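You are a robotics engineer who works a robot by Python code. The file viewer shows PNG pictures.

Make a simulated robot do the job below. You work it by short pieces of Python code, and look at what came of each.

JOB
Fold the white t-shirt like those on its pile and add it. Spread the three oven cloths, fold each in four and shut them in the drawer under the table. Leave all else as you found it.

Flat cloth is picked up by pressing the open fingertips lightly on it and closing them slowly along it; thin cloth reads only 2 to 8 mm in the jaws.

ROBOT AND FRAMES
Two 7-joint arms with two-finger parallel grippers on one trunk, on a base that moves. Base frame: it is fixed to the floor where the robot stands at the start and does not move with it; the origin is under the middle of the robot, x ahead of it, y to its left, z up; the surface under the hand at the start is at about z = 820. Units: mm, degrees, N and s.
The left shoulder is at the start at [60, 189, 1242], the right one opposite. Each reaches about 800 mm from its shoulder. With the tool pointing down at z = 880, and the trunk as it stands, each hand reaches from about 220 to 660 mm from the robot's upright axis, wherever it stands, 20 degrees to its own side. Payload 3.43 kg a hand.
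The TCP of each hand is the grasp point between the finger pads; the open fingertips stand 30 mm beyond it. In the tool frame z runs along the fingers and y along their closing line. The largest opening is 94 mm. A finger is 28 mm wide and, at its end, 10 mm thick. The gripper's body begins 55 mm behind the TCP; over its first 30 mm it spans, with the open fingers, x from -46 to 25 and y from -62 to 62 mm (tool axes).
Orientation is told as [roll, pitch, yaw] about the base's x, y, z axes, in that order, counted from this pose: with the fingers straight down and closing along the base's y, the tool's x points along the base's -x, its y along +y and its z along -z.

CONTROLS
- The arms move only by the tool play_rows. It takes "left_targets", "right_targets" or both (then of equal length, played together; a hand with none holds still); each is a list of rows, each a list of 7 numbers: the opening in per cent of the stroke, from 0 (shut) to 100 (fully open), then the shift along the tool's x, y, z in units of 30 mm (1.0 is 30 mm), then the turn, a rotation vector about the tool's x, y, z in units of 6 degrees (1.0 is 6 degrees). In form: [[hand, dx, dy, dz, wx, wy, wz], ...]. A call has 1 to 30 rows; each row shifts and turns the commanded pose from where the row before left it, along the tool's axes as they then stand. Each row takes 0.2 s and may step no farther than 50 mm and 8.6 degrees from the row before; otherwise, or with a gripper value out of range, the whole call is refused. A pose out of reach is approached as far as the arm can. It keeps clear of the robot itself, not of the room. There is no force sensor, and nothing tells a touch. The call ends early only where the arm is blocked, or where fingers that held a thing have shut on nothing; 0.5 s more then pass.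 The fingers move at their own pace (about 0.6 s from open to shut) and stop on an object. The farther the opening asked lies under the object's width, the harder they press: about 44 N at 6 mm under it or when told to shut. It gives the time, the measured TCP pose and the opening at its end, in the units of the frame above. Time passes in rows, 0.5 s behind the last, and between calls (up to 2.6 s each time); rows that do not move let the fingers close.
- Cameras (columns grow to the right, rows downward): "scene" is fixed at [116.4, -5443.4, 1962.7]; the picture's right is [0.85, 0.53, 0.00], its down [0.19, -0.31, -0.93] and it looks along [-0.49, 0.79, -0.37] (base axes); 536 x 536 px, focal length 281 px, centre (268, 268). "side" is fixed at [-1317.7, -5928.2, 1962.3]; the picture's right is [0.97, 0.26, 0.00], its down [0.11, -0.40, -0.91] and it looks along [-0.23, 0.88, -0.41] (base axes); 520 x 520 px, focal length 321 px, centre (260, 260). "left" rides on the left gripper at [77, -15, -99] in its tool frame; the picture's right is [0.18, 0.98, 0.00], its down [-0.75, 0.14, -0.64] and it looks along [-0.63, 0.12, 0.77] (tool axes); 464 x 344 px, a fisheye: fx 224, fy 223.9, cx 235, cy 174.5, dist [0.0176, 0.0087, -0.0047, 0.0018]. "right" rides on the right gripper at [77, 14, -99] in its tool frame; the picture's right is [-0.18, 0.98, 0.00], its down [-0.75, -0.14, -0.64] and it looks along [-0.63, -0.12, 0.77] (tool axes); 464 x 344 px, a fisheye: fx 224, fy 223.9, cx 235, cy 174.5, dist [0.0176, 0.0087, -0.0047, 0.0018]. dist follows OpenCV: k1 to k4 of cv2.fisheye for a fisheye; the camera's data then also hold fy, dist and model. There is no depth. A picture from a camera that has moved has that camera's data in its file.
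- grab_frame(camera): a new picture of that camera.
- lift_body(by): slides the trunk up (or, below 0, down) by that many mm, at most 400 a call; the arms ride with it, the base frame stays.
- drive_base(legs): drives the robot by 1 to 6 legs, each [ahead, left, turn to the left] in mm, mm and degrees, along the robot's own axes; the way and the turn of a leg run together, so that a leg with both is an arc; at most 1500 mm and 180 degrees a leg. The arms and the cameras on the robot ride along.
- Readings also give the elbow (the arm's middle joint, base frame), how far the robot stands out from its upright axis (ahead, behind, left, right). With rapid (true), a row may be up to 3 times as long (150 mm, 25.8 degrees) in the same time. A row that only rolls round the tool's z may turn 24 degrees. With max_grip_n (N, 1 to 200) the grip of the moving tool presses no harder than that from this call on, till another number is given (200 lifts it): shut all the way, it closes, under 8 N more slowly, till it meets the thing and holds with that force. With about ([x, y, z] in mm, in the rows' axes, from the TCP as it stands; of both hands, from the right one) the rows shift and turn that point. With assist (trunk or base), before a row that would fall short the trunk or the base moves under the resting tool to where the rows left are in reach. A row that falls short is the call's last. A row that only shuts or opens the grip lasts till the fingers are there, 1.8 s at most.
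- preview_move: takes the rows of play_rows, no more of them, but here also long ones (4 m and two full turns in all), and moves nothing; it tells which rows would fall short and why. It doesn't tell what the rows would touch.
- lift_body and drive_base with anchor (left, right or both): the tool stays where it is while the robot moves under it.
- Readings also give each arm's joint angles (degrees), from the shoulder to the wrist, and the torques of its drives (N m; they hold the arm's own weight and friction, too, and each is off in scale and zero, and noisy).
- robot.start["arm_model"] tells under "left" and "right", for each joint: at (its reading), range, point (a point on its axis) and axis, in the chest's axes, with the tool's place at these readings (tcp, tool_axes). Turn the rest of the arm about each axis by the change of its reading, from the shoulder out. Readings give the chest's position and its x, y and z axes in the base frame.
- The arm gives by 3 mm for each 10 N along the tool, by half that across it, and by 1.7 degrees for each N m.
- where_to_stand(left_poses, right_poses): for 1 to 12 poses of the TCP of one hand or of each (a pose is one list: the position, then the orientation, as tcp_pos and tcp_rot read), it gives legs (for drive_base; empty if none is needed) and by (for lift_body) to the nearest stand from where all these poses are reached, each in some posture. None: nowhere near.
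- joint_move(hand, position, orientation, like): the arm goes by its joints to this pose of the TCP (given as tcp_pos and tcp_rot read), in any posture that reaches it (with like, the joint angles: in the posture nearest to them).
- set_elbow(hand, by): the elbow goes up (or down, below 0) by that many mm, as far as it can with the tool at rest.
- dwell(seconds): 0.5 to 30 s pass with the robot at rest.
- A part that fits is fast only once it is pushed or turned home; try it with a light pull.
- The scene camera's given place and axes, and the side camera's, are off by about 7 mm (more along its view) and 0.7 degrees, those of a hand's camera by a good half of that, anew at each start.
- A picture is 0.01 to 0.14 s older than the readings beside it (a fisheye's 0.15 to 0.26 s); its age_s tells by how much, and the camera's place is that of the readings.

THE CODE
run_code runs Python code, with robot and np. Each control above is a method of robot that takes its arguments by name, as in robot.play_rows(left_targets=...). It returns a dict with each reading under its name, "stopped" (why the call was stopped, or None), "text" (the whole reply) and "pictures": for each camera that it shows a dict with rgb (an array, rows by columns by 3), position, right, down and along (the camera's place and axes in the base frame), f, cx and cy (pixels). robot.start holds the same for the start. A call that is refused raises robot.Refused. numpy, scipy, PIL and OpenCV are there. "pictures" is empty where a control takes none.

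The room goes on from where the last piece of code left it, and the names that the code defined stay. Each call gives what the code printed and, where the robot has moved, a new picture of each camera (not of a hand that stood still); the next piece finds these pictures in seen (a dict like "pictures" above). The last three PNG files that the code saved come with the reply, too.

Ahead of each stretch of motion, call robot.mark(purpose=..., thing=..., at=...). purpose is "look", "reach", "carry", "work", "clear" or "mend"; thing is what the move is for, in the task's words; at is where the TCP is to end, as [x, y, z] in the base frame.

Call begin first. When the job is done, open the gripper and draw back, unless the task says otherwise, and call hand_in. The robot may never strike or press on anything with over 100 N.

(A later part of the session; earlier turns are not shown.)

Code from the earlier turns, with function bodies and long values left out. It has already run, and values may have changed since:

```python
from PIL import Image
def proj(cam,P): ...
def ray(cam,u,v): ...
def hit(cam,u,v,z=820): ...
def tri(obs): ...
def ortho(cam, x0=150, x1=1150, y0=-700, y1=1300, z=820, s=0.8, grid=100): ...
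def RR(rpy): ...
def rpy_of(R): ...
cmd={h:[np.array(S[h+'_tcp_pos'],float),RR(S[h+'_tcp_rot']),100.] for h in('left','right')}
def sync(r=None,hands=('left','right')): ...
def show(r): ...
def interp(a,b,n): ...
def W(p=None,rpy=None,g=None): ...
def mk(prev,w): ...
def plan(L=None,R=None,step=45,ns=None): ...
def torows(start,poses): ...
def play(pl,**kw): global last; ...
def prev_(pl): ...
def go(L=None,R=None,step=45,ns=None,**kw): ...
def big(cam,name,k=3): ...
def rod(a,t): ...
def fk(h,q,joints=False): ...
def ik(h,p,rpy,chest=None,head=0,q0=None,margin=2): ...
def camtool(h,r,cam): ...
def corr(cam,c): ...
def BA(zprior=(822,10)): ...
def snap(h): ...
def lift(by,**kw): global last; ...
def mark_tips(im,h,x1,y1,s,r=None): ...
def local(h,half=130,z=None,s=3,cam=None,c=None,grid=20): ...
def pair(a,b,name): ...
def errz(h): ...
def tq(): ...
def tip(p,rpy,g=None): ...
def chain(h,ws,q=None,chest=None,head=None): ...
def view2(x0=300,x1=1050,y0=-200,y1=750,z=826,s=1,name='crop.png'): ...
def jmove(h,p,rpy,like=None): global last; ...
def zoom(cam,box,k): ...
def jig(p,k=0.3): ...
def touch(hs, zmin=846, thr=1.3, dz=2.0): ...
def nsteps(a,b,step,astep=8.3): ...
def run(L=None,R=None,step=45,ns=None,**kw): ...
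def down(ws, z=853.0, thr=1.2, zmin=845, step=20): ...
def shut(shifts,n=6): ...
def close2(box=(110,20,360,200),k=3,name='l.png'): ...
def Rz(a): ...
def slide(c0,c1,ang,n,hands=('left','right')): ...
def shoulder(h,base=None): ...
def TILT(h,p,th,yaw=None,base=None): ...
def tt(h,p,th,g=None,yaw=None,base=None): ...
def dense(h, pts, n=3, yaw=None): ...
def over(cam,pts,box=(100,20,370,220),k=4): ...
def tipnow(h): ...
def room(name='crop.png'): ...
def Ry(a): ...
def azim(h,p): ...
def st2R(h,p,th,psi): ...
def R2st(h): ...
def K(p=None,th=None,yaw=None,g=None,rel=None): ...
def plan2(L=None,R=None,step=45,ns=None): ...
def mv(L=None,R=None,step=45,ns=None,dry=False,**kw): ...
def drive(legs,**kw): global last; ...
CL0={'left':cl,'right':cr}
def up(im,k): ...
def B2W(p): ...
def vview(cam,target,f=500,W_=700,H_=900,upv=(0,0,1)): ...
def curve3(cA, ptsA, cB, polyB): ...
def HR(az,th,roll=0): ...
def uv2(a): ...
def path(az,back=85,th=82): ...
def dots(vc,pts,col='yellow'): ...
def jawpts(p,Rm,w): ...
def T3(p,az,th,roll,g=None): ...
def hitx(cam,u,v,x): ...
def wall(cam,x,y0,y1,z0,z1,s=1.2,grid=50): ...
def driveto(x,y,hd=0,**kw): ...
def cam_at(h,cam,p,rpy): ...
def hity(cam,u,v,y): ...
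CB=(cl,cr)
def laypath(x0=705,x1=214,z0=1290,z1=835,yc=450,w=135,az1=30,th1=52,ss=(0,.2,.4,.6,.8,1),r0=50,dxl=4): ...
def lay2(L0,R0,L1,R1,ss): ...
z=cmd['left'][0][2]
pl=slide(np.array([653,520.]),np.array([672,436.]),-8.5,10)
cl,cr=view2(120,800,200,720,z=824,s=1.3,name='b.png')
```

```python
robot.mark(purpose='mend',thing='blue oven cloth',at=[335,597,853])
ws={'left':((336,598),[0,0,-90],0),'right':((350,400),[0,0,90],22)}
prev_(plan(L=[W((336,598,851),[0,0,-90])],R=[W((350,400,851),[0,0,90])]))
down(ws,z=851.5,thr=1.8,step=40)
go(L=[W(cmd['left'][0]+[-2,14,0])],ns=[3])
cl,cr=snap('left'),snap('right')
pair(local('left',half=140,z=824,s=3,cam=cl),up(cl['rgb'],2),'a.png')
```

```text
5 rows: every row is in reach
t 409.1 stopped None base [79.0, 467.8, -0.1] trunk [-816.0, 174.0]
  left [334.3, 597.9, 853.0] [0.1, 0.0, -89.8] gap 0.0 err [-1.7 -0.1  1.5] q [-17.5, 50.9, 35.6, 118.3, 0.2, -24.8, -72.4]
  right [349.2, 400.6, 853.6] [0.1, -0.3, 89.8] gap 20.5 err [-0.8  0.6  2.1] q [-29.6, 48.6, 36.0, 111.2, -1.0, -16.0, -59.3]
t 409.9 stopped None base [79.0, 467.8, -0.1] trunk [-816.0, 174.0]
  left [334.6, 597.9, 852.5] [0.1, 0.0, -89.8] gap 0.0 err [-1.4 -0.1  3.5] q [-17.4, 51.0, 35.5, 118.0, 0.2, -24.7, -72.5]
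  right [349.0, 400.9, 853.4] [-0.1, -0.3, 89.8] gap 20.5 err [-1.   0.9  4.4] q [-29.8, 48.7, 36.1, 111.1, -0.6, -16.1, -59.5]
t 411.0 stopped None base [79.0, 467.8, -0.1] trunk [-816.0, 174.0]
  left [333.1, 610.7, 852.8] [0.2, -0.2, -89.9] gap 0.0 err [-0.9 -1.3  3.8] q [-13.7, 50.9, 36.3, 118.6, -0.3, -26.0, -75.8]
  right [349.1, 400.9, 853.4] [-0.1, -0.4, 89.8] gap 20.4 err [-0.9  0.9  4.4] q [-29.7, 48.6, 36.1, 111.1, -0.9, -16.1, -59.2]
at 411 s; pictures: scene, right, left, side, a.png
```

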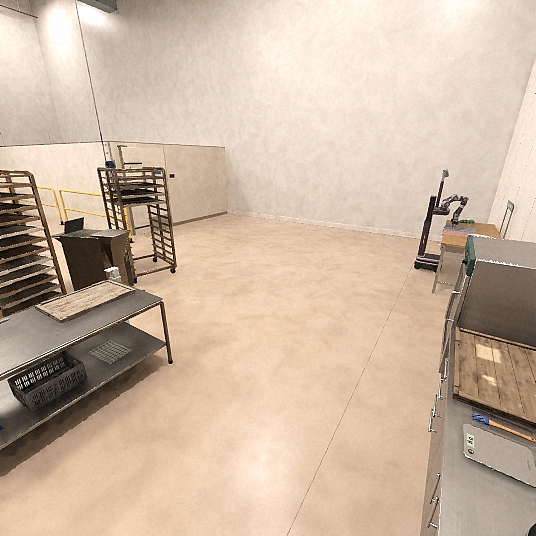

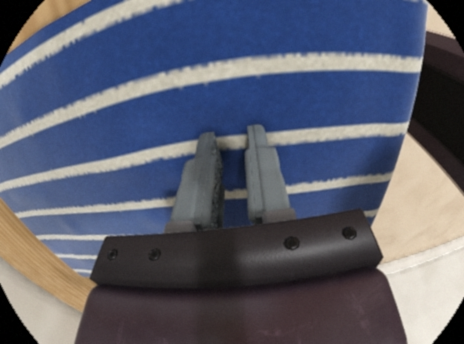

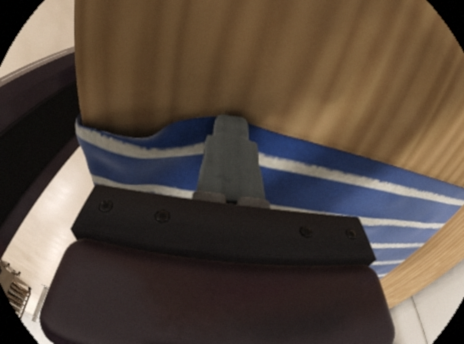

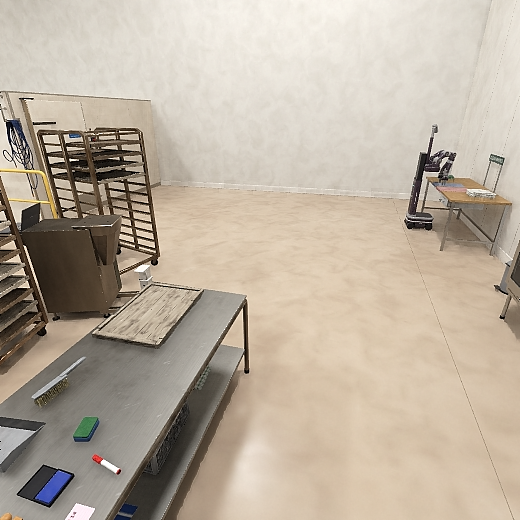

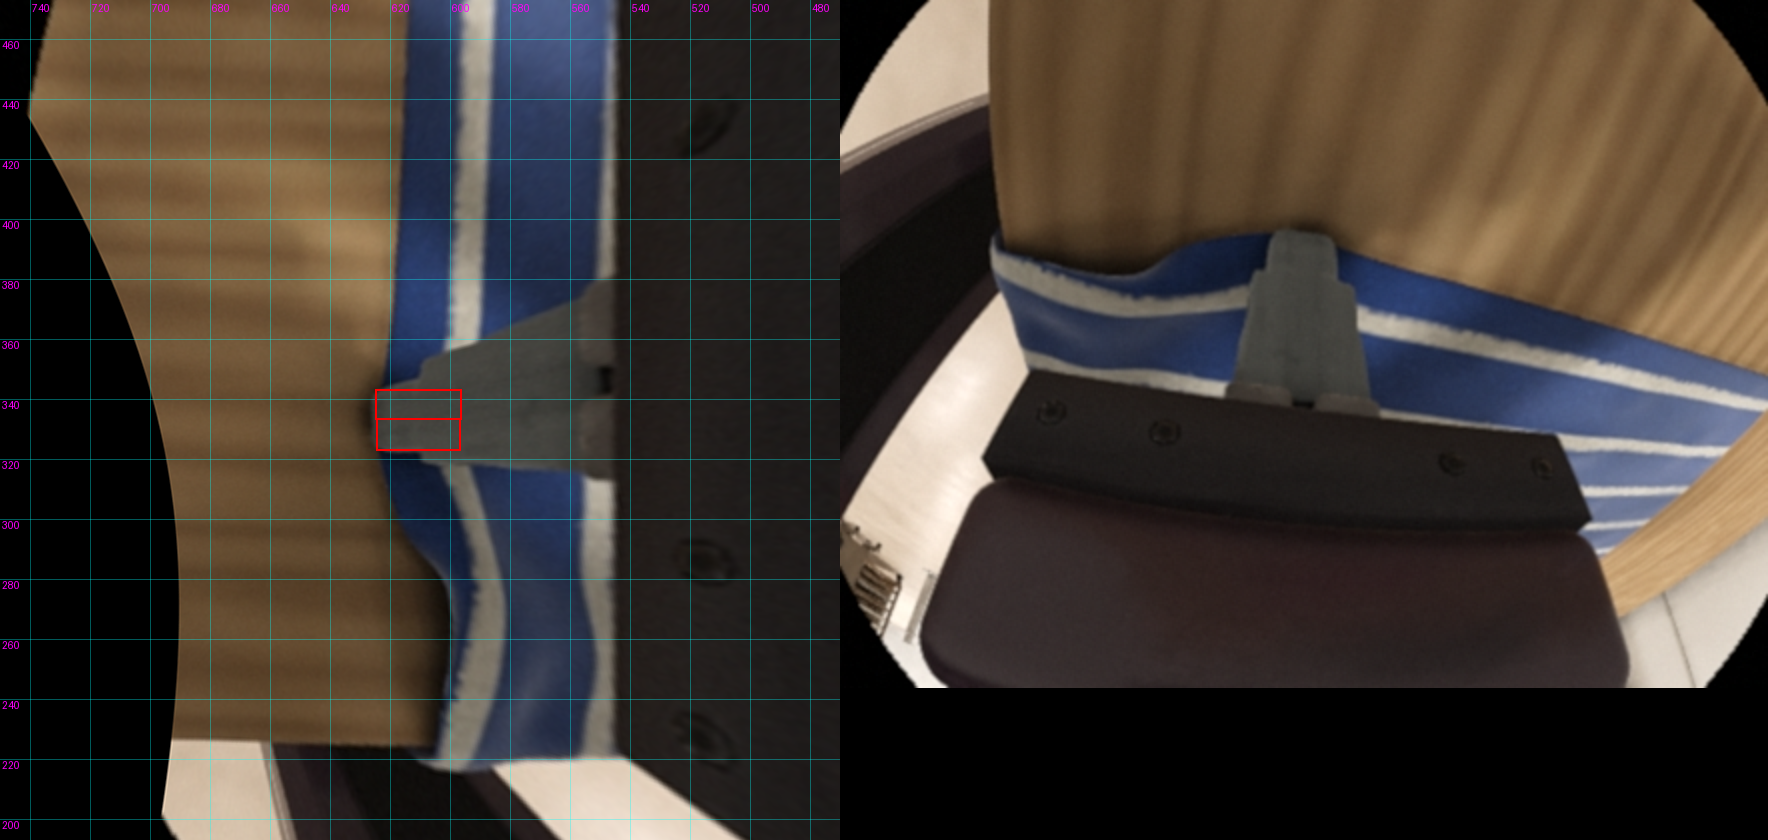

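```python
go(L=[W(cmd['left'][0]+[0,-22,0])],R=[W(cmd['right'][0]+[0,-20,0])],ns=[4])
c1=snap('left')
robot.mark(purpose='clear',thing='blue oven cloth',at=[480,640,1090])
mv(L=[K(tipnow('left')+[3,0,30],0),K((500,625,1060),0,yaw=-45,g=40)],R=[K(tipnow('right')+[3,0,30],0),K((500,320,1060),0,yaw=45,g=40)],step=[20,45])
cl,cr=view2(120,800,200,720,z=824,s=1.3,name='b.png')
pair(up(c1['rgb'],2),up(cr['rgb'],2),'a.png')
```

```text
t 412.1 stopped None base [79.0, 467.9, -0.1] trunk [-816.0, 174.0]
  left [332.7, 591.1, 852.7] [0.1, 0.1, -89.8] gap 0.0 err [-1.3  1.1  3.7] q [-19.5, 50.8, 35.7, 117.9, 0.4, -24.6, -70.5]
  right [348.9, 381.7, 853.3] [-0.1, -0.4, 89.9] gap 20.4 err [-1.1  1.7  4.3] q [-25.5, 48.3, 37.2, 112.1, -1.1, -17.9, -63.4]
8 rows: every row is in reach
t 415.7 stopped None base [79.0, 467.8, -0.1] trunk [-816.0, 174.0]
  left [500.7, 624.8, 1090.6] [-0.1, -0.1, -45.2] gap 37.1 err [ 0.7 -0.2  0.6] q [-5.2, 25.2, 7.0, 114.2, 0.3, 33.5, -40.1]
  right [500.3, 320.2, 1089.8] [0.2, -0.2, 45.2] gap 38.0 err [ 0.3  0.2 -0.2] q [-6.2, 22.8, 11.9, 111.3, 0.5, 33.9, -39.5]
at 416 s; pictures: scene, right, left, side, b.png, a.png
```

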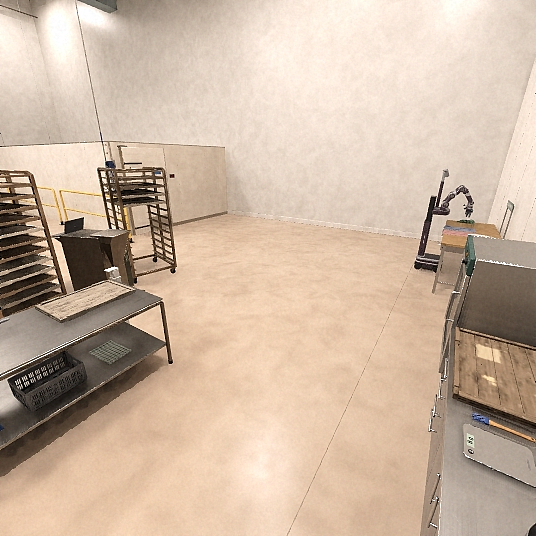

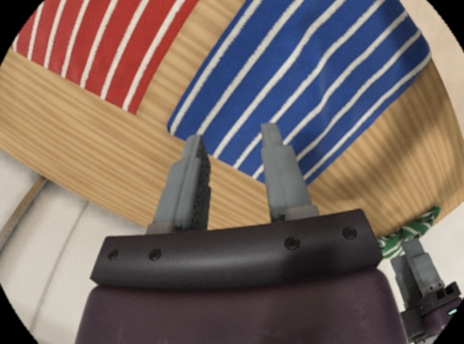

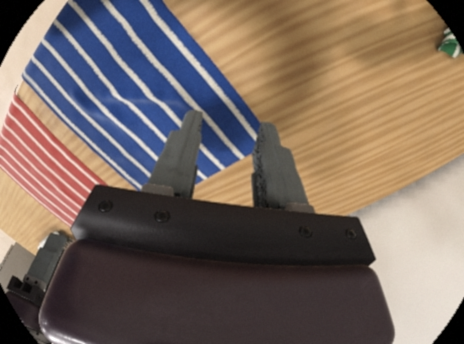

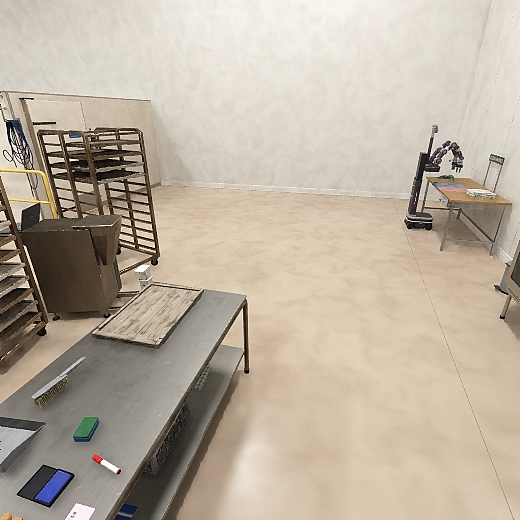

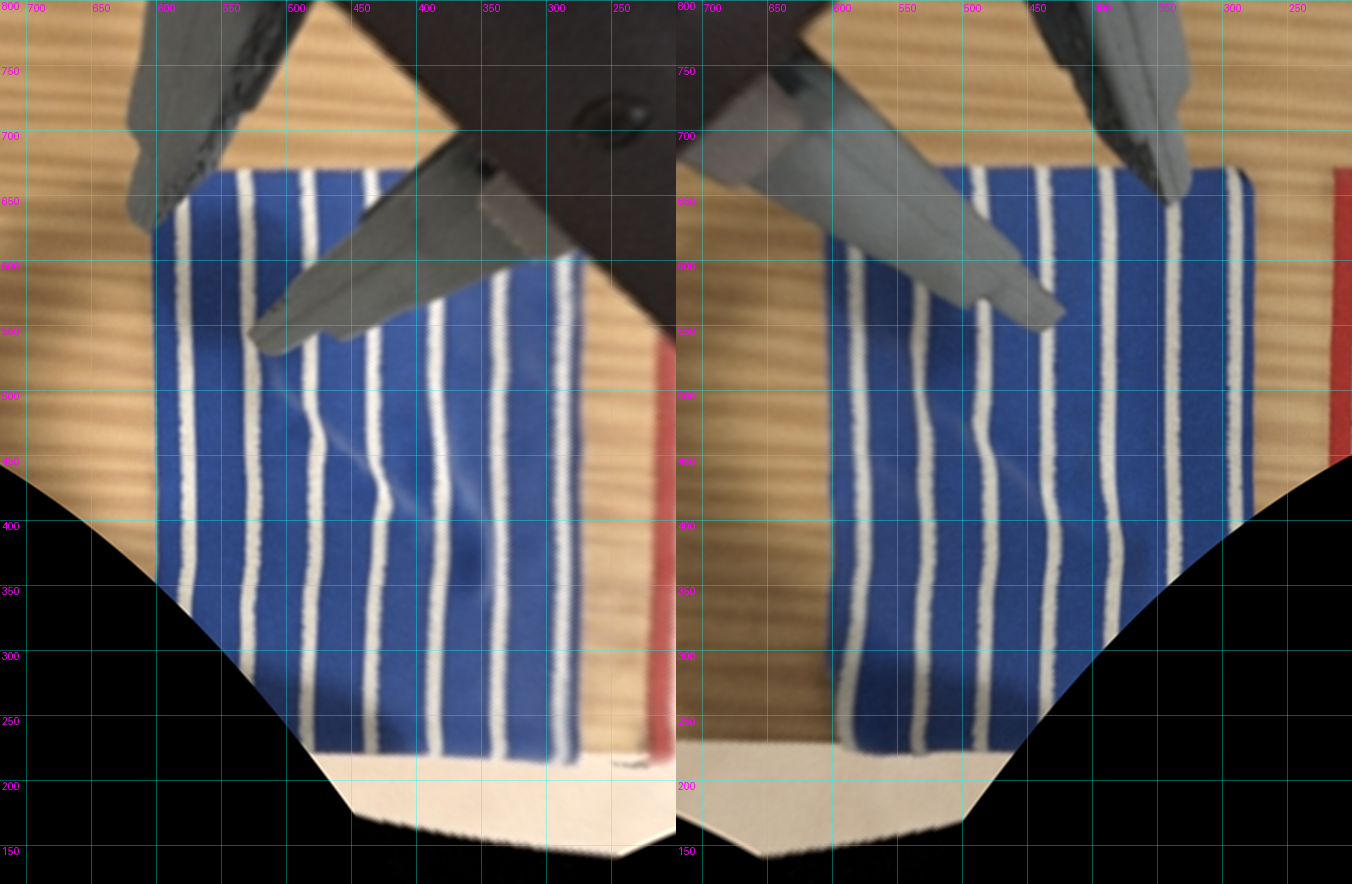

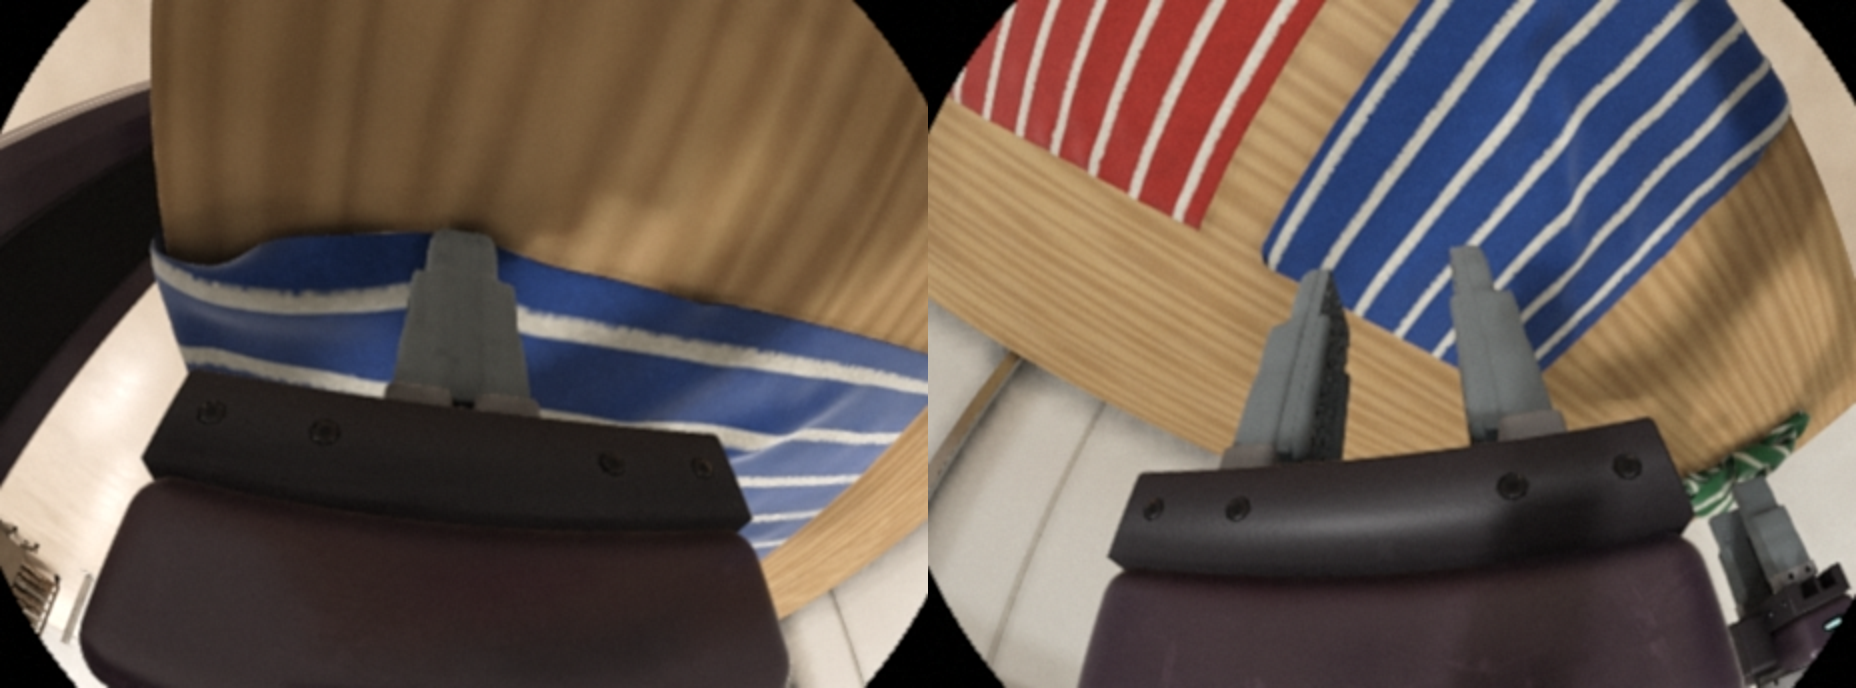

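```python
robot.mark(purpose='reach',thing='green oven cloth',at=[550,1090,1090])
driveto(128,935,0)
cl,cr=snap('left'),snap('right');CG=(cl,cr)
vl=vview(cl,(560,1100,840),f=950,W_=700,H_=950,upv=(1,0,0));vr=vview(cr,(540,1100,840),f=1300,W_=700,H_=950,upv=(1,0,0))
pair(Image.fromarray(vl['rgb']),Image.fromarray(vr['rgb']),'a.png')
g0=vview(CL0['left'],(540,1100,840),f=1200,W_=600,H_=950,upv=(1,0,0));g1=vview(CL0['right'],(540,1100,840),f=1500,W_=600,H_=950,upv=(1,0,0));g2=vview(CB[0],(600,1100,840),f=950,W_=600,H_=950,upv=(1,0,0))
Image.fromarray(np.concatenate([g0['rgb'],g1['rgb'],g2['rgb']],1)).save('b.png')
```

```text
t 418.7 stopped None base [129.0, 947.1, 0.1] trunk [-816.0, 174.0]
  left [548.8, 1101.9, 1090.7] [-0.1, -0.1, -45.1] gap 37.1 err [0. 0. 0.] q [-5.2, 25.2, 7.0, 114.3, 0.3, 33.4, -40.2]
  right [549.2, 798.2, 1090.3] [0.1, 0.1, 45.2] gap 38.0 err [0. 0. 0.] q [-6.5, 22.9, 11.8, 111.1, -0.1, 34.3, -38.6]
at 419 s; pictures: scene, right, left, side, a.png, b.png
```

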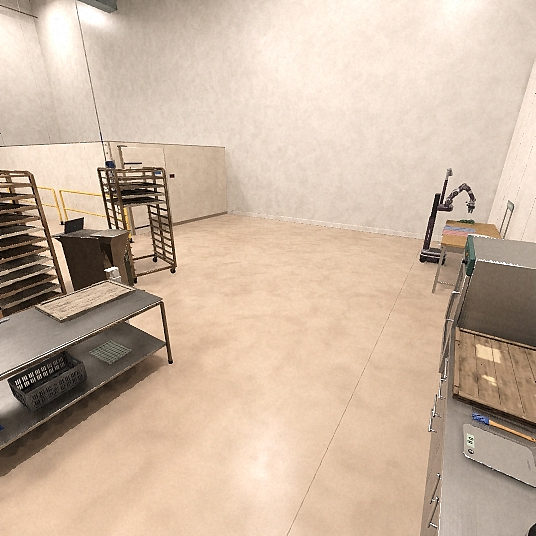

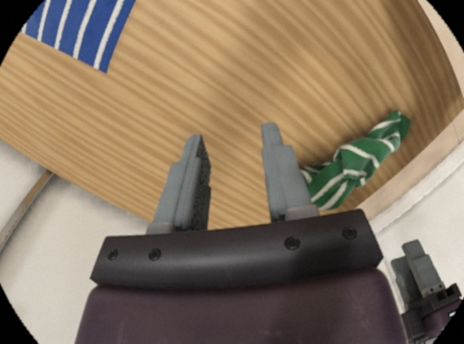

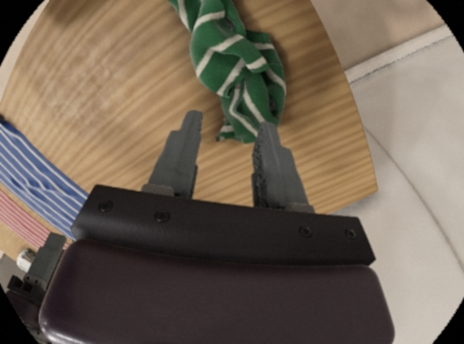

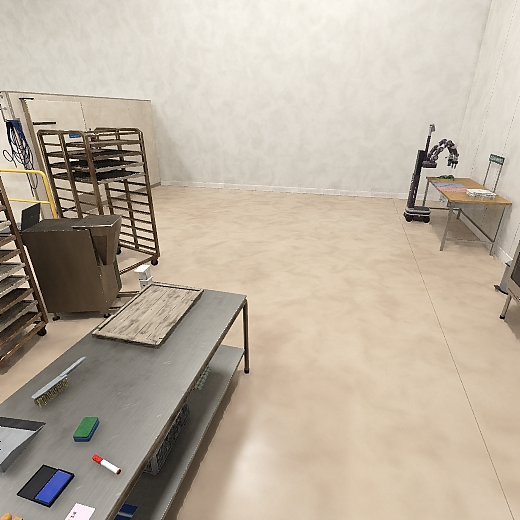

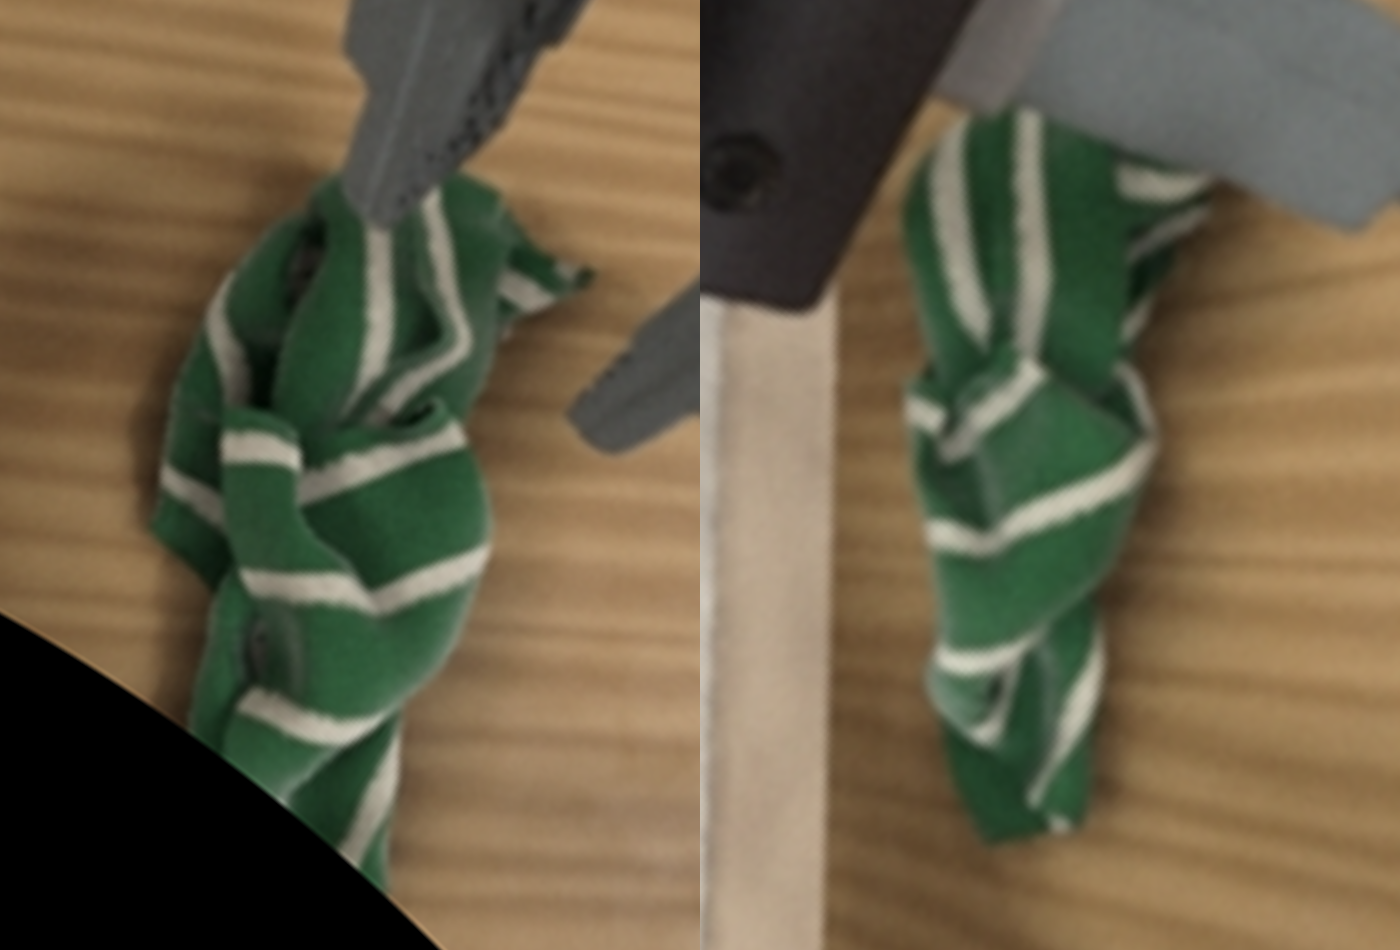

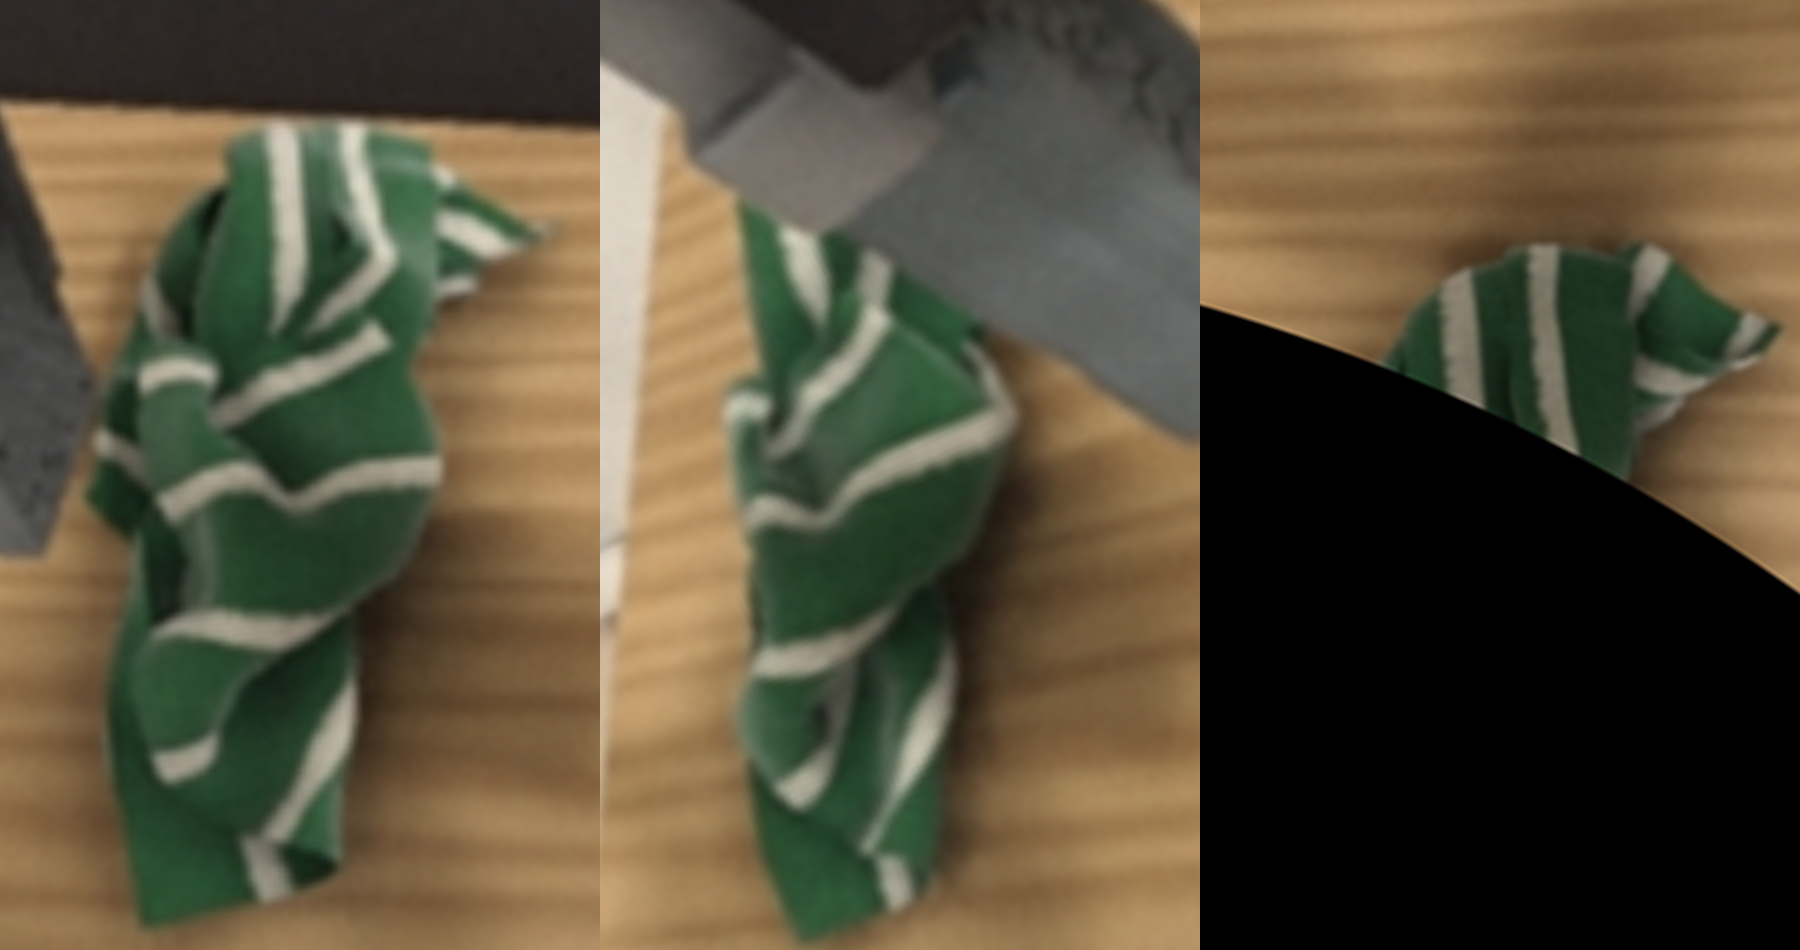

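```python
def T(n,*o):
    p,e=tri(list(o));print(n,np.round(p),np.round(e,1));return p
T('C1',(g0,143,926),(g1,203,941),(vr,290,843))
T('s6',(g0,277,897),(g1,300,905),(vr,362,830))
T('s5',(g0,270,840),(g1,268,850),(vr,333,805))
T('s4',(g0,168,780),(g1,195,803),(vr,288,742))
T('s3',(vl,240,705),(g0,152,638),(g1,152,665),(vr,240,660))
T('s2',(vl,243,580),(g0,165,505),(g1,150,520),(vr,228,532))
T('s1',(vl,223,445),(g0,140,380),(g1,127,410),(vr,208,405))
T('C2',(vl,221,405),(vr,210,378))
print('stripe1');curve3(vl,[(245,445),(270,448),(295,458),(310,488),(350,470),(400,452),(450,432)],vr,[(208,405),(228,412),(245,425),(248,455),(265,435),(300,400),(338,368)])
print('stripe2');curve3(vl,[(280,587),(330,590),(375,605),(430,582)],vr,[(228,532),(260,535),(290,542),(330,515),(400,482),(448,450)])
pair(zoom(vl,(130,330,480,680),3),zoom(vr,(150,300,500,650),3),'a.png')
```

```text
C1 [ 397. 1147.  830.] [1.4 2.6 2. ]
s6 [ 405. 1109.  827.] [1.5 2.3 2. ]
s5 [ 417. 1108.  843.] [1.1 2.  1.4]
s4 [ 437. 1141.  839.] [1.7 4.2 3.4]
s3 [ 474. 1141.  862.] [2.1 2.8 4.4 4.5]
s2 [ 519. 1140.  868.] [2.1 4.3 6.7 0.8]
s1 [ 566. 1149.  871.] [3.2 4.1 4.2 3.2]
C2 [ 579. 1149.  869.] [1.2 1.2]
stripe1
(245, 445) [232. 415.] [ 565. 1141.  865.] 0.0
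(270, 448) [234. 417.] [ 563. 1132.  871.] 0.0
(295, 458) [282. 418.] [ 563. 1122.  855.] 0.0
(310, 488) [253. 449.] [ 548. 1118.  873.] 0.0
(350, 470) [246. 432.] [ 552. 1106.  887.] 0.0
(400, 452) [295. 405.] [ 561. 1088.  880.] 0.0
(450, 432) [326. 378.] [ 568. 1071.  881.] 0.0
stripe2
(280, 587) [295. 539.] [ 517. 1126.  844.] 0.0
(330, 590) [283. 540.] [ 514. 1110.  865.] 0.0
(375, 605) [290. 542.] [ 511. 1096.  874.] 2.0
(430, 582) [235. 533.] [ 514. 1085.  909.] 0.0
at 419 s; pictures: none, as the robot has not moved
```

```python
pair(zoom(vl,(130,330,480,680),3),zoom(vr,(150,300,500,650),3),'c1.png')
```

```text
at 419 s; pictures: none, as the robot has not moved
```

```python
pair(zoom(vl,(130,330,430,630),3),zoom(vr,(150,300,450,600),3),'a.png')
mv(L=[K((570,1140,935),0,yaw=-45,g=41)],R=[K((440,980,980),0,yaw=-60,g=34)],dry=True)
pl=mv(L=[K((570,1140,935),0,yaw=-45,g=41),K((610,1150,930),20)],R=[K((440,980,980),0,yaw=-60,g=34),K((420,1138,826),0,yaw=-103)],dry=True)
```

```text
13 rows: every row is in reach
19 rows: every row is in reach
at 419 s; pictures: scene, side, a.png
```

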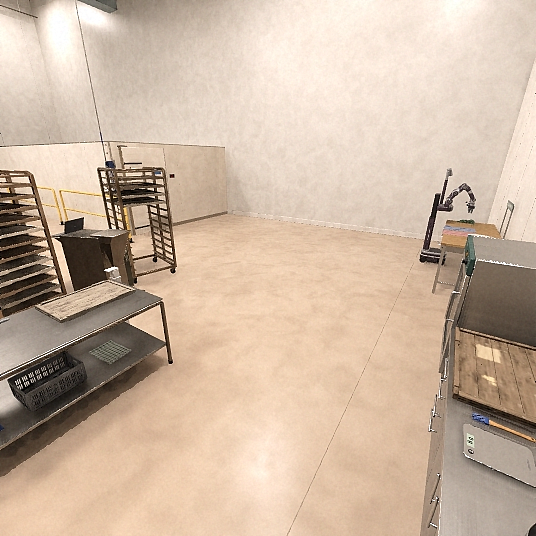

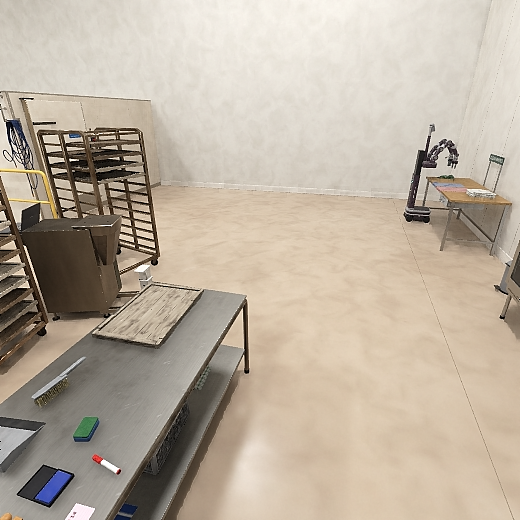

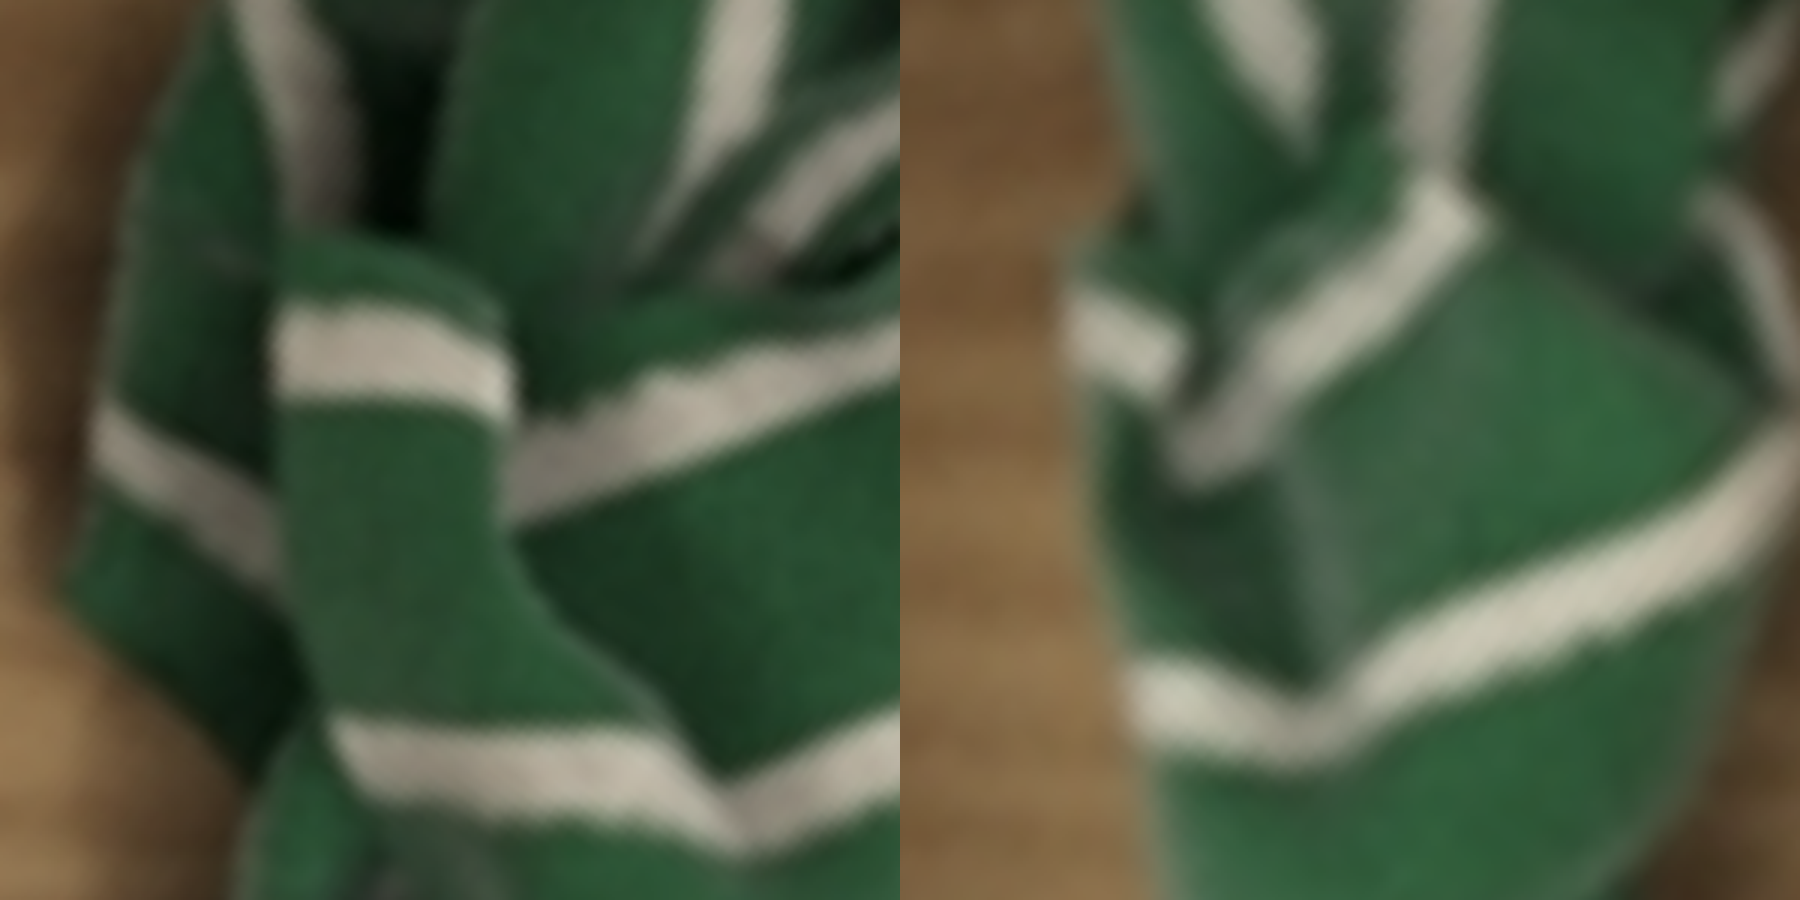

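```python
for az,th in((-75,55),(-85,58)):
    ws=[T3((560,1170,990),-40,20,-40,50),T3((556,1185,925),az+10,th-10,-75,50),T3((560,1178,893),az,th,-90,50),T3((566,1128,860),az,th,-90,50)]
    chain('left',ws);prev_(plan(L=ws,step=35))
```

```text
left [ 552. 1177. 1018.] [ 13. -15. -82.] 0.0 [ 16.  41.  -2. 129. -94. -17.  -0.]
left [ 547. 1204.  946.] [  44.  -11. -144.] 0.0 [  34.   61.    3.  109. -105.  -46.  -67.]
left [ 554. 1202.  910.] [  55.   -0. -165.] 0.0 [  35.   75.    1.   94. -116.  -59.  -79.]
left [ 560. 1152.  877.] [  55.   -0. -165.] 0.0 [  29.   79.    3.   93. -107.  -56.  -85.]
18 rows: left hand would fall short: row 9, 10, 11, 12, 13, 14, 15, 16, 18 (row 9: joint 3, 7 at its end (1 is at the shoulder); short by 8.0 mm and 6.0 degrees; another posture of the arm reaches the last pose; with assist the robot looks for a place from which the rows are in reach)
left [ 552. 1177. 1018.] [ 13. -15. -82.] 0.0 [ 16.  41.  -2. 129. -94. -17.  -0.]
left [ 550. 1207.  945.] [  47.  -11. -155.] 0.0 [  34.   67.   -1.  103. -118.  -52.  -62.]
left [ 558. 1203.  909.] [  58.    0. -175.] 0.0 [  34.   82.   -4.   86. -127.  -67.  -74.]
left [ 564. 1153.  876.] [  58.    0. -175.] 0.0 [  28.   85.   -2.   85. -119.  -63.  -78.]
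19 rows: left hand would fall short: row 9, 10, 11, 12, 13, 14, 15, 16, 17, 19 (row 9: joint 3, 7 at its end (1 is at the shoulder); short by 6.0 mm and 5.0 degrees; another posture of the arm reaches the last pose; with assist the robot looks for a place from which the rows are in reach)
at 419 s; pictures: scene, side
```

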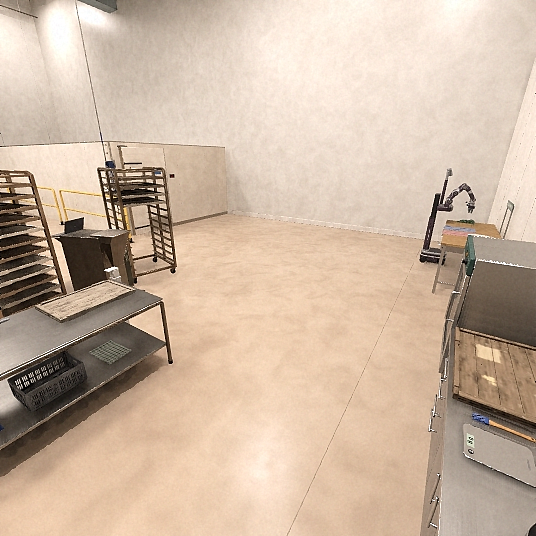

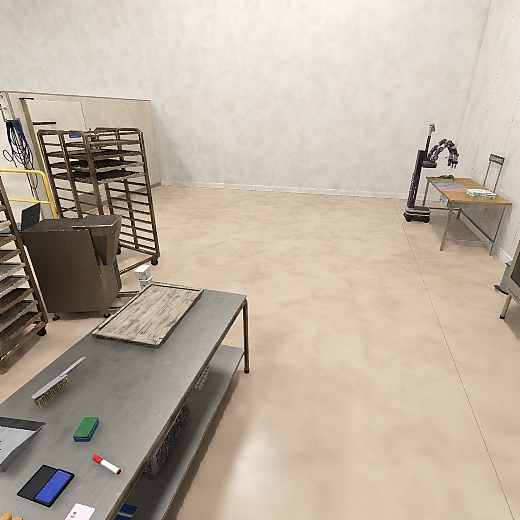

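```python
ws=[tt('left',(575,1125,1030),28,45,yaw=-60),T3((590,1150,995),0,55,-80,50),T3((575,1175,945),-35,56,-90,50),T3((556,1188,900),-72,56,-90,50)]
chain('left',ws+[T3((566,1128,860),-72,56,-90,50)])
prev_(plan(L=ws+[T3((566,1128,860),-72,56,-90,50)],step=35))
```

```text
left [ 561. 1125. 1056.] [ 25. -14. -65.] 0.0 [ -1.  19.  21. 127.  -1. -15. -59.]
left [ 565. 1150. 1012.] [ 55.  -8. -84.] 0.0 [  4.  28.  43. 121.  -4. -68. -81.]
left [ 555. 1189.  962.] [  56.   -0. -125.] 0.0 [ 34.  44.  37. 106. -65. -59. -98.]
left [ 548. 1212.  917.] [  56.   -0. -162.] 0.0 [  38.   64.   22.   83. -116.  -60.  -78.]
left [ 558. 1152.  877.] [  56.   -0. -162.] 0.0 [  29.   69.   25.   81. -105.  -57.  -83.]
21 rows: every row is in reach
at 419 s; pictures: scene, side
```

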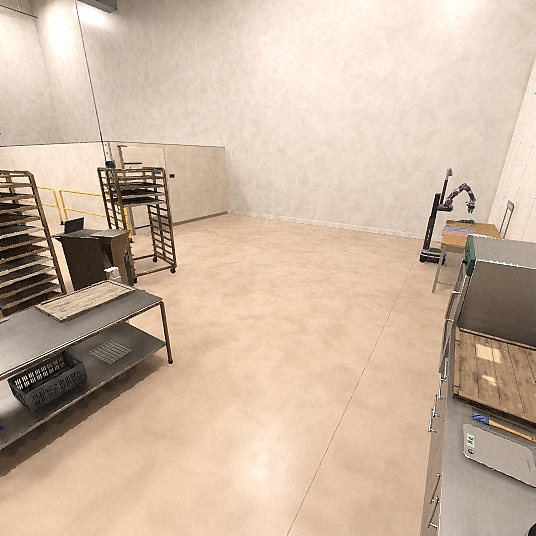

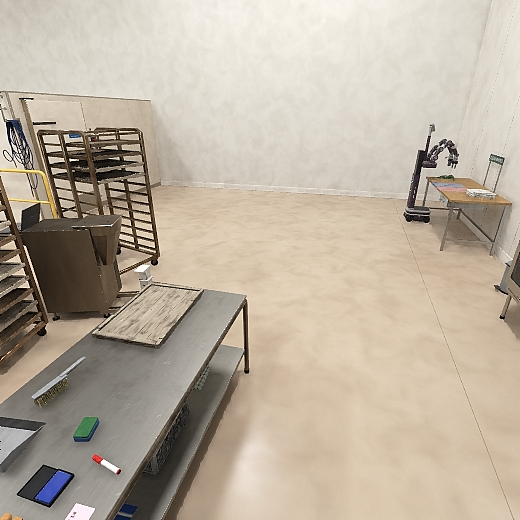

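```python
sc=robot.grab_frame(camera='scene')['pictures']['scene']
pts=[hit(sc,u,v,0) for u,v in[(230,214),(330,227),(415,239)]];print(np.round(pts))
if min(p[1] for p in pts)>1700:
    robot.mark(purpose='reach',thing='green oven cloth',at=[558,1152,877])
    Rw=[tip((530,830,1045),[0,0,10],38),tip((500,880,1020),[0,0,-30],36),tip((460,940,985),[0,0,-65],34),tip((430,990,955),[0,0,-95],32)]
    run(L=ws,R=Rw,step=35)
    cl,cr=snap('left'),snap('right')
    vl2=vview(cl,(565,1145,865),f=700,W_=900,H_=750);vr2=vview(cr,(430,1130,835),f=900,W_=900,H_=750)
    pair(dots(vl2,[(579,1149,869),(566,1149,871),(519,1140,868)]+jawpts((566,1128,860),HR(-72,56,-90),46)),Image.fromarray(vr2['rgb']),'a.png')
```

```text
[[-6489.  2591.     0.]
 [-2656.  2563.     0.]
 [ -347.  2446.     0.]]
20 rows: every row is in reach
t 424.2 stopped None base [129.0, 947.1, 0.1] trunk [-816.0, 174.0]
  left [547.9, 1213.4, 916.7] [55.9, -0.2, -162.0] gap 46.1 err [-0.4  1.7 -0.1] q [37.8, 52.4, 46.1, 65.1, -118.8, -62.7, -72.5]
  right [430.3, 991.5, 984.9] [-0.2, -0.1, -95.0] gap 28.9 err [ 0.3  1.5 -0.1] q [-43.8, 32.3, 21.3, 111.9, 0.5, 14.6, 138.3]
at 424 s; pictures: scene, right, left, side, a.png
```

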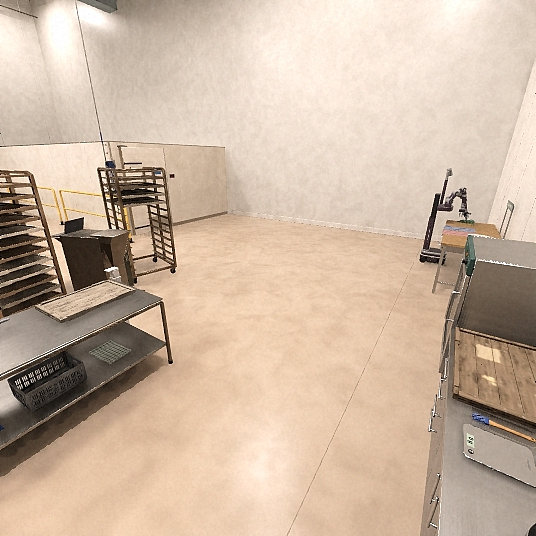

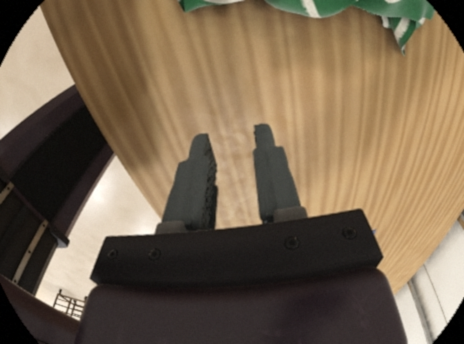

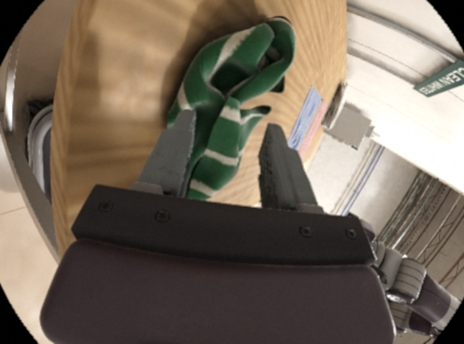

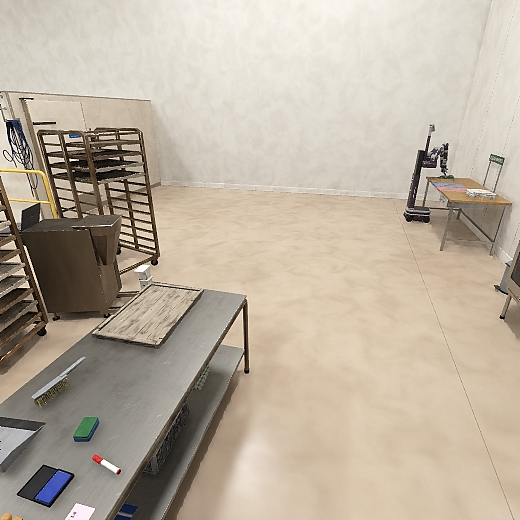

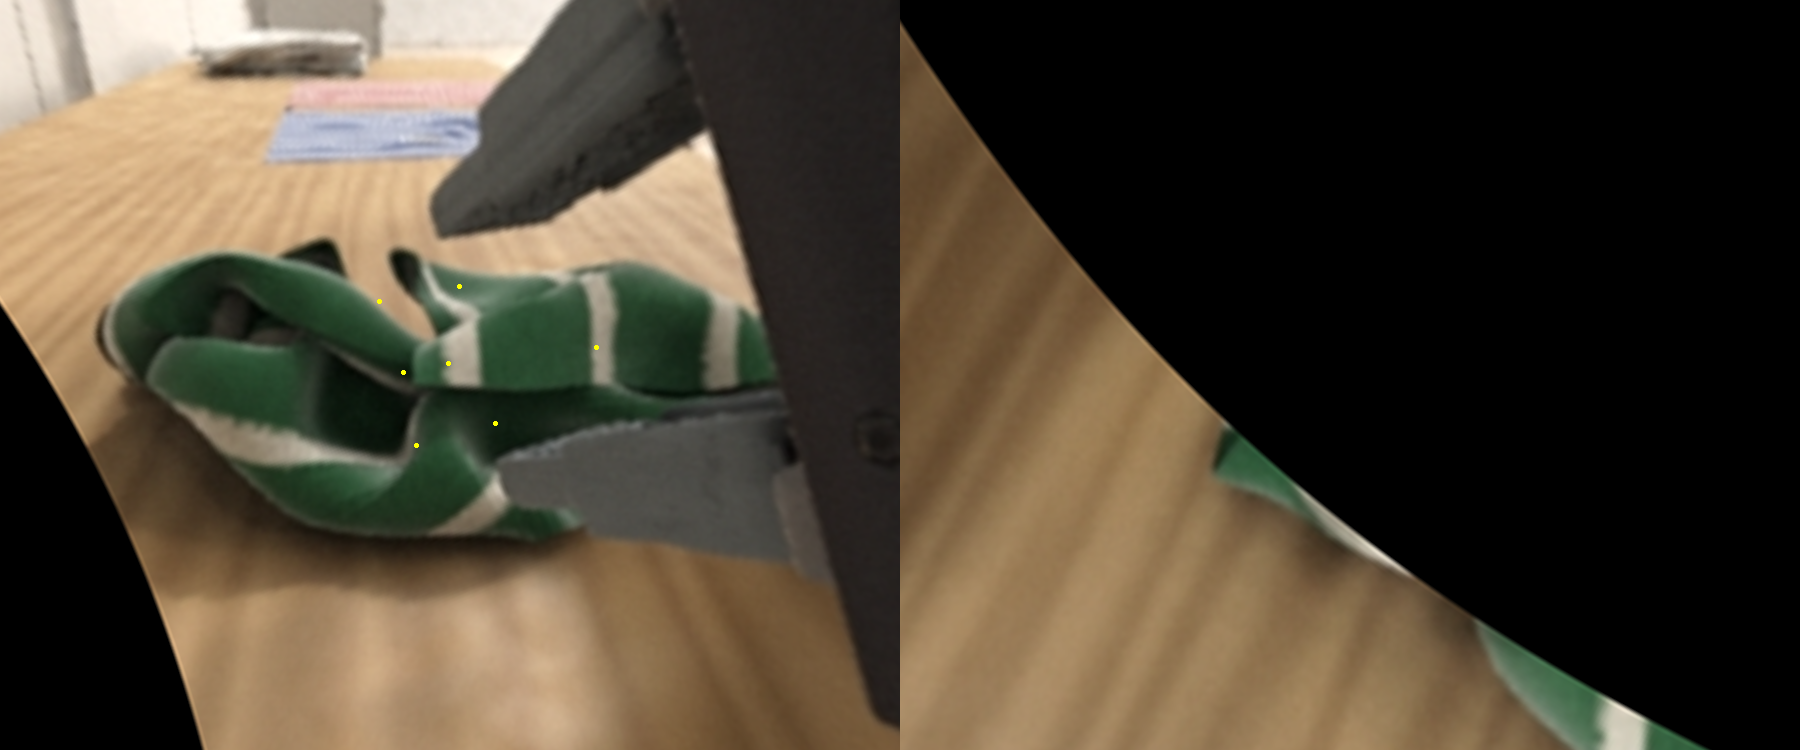

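```python
T('C2',(vl,221,405),(vl2,416,384));T('s1',(vl,223,445),(vl2,463,386));T('s2',(vl,243,580),(vl2,602,384));T('s3',(vl,240,705),(vl2,720,388))
print('stripe1');curve3(vl,[(245,445),(270,448),(292,456)],vl2,[(463,386),(461,360),(462,335),(470,315)])
print('stripe2');curve3(vl,[(280,587),(330,590)],vl2,[(602,384),(603,340),(600,300),(595,275)])
T('low corner',(vl,152,525),(vl2,585,525))
print('low stripe');curve3(vl,[(165,475),(190,495),(218,518)],vl2,[(440,530),(470,515),(495,495),(500,475),(490,465)])
print('low stripe2');curve3(vl,[(222,310),(228,360),(238,395)],vl2,[(180,405),(250,445),(330,460),(400,462),(412,430),(418,400)])
pair(zoom(vl2,(350,250,650,550),3),zoom(vl,(130,330,430,630),3),'a.png')
```

```text
C2 [ 577. 1150.  866.] [1.6 1.6]
s1 [ 563. 1149.  864.] [1.5 1.5]
s2 [ 517. 1141.  856.] [1.1 1.1]
s3 [ 475. 1140.  850.] [0.1 0.1]
stripe1
(245, 445) [462. 335.] [ 562. 1141.  876.] 0.6
(270, 448) [462. 335.] [ 561. 1133.  872.] 1.4
(292, 456) [462. 335.] [ 559. 1125.  868.] 1.2
stripe2
(280, 587) [601. 309.] [ 514. 1128.  875.] 0.0
(330, 590) [595. 275.] [ 512. 1113.  881.] 0.8
low corner [ 536. 1176.  833.] [4.9 4.9]
low stripe
(165, 475) [493. 468.] [ 557. 1169.  848.] 0.0
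(190, 495) [500. 475.] [ 552. 1160.  838.] 0.6
(218, 518) [500. 475.] [ 547. 1148.  828.] 2.7
low stripe2
(222, 310) [262. 447.] [ 620. 1150.  849.] 0.1
(228, 360) [324. 459.] [ 603. 1147.  841.] 0.0
(238, 395) [366. 461.] [ 591. 1143.  836.] 0.0
at 424 s; pictures: a.png
```

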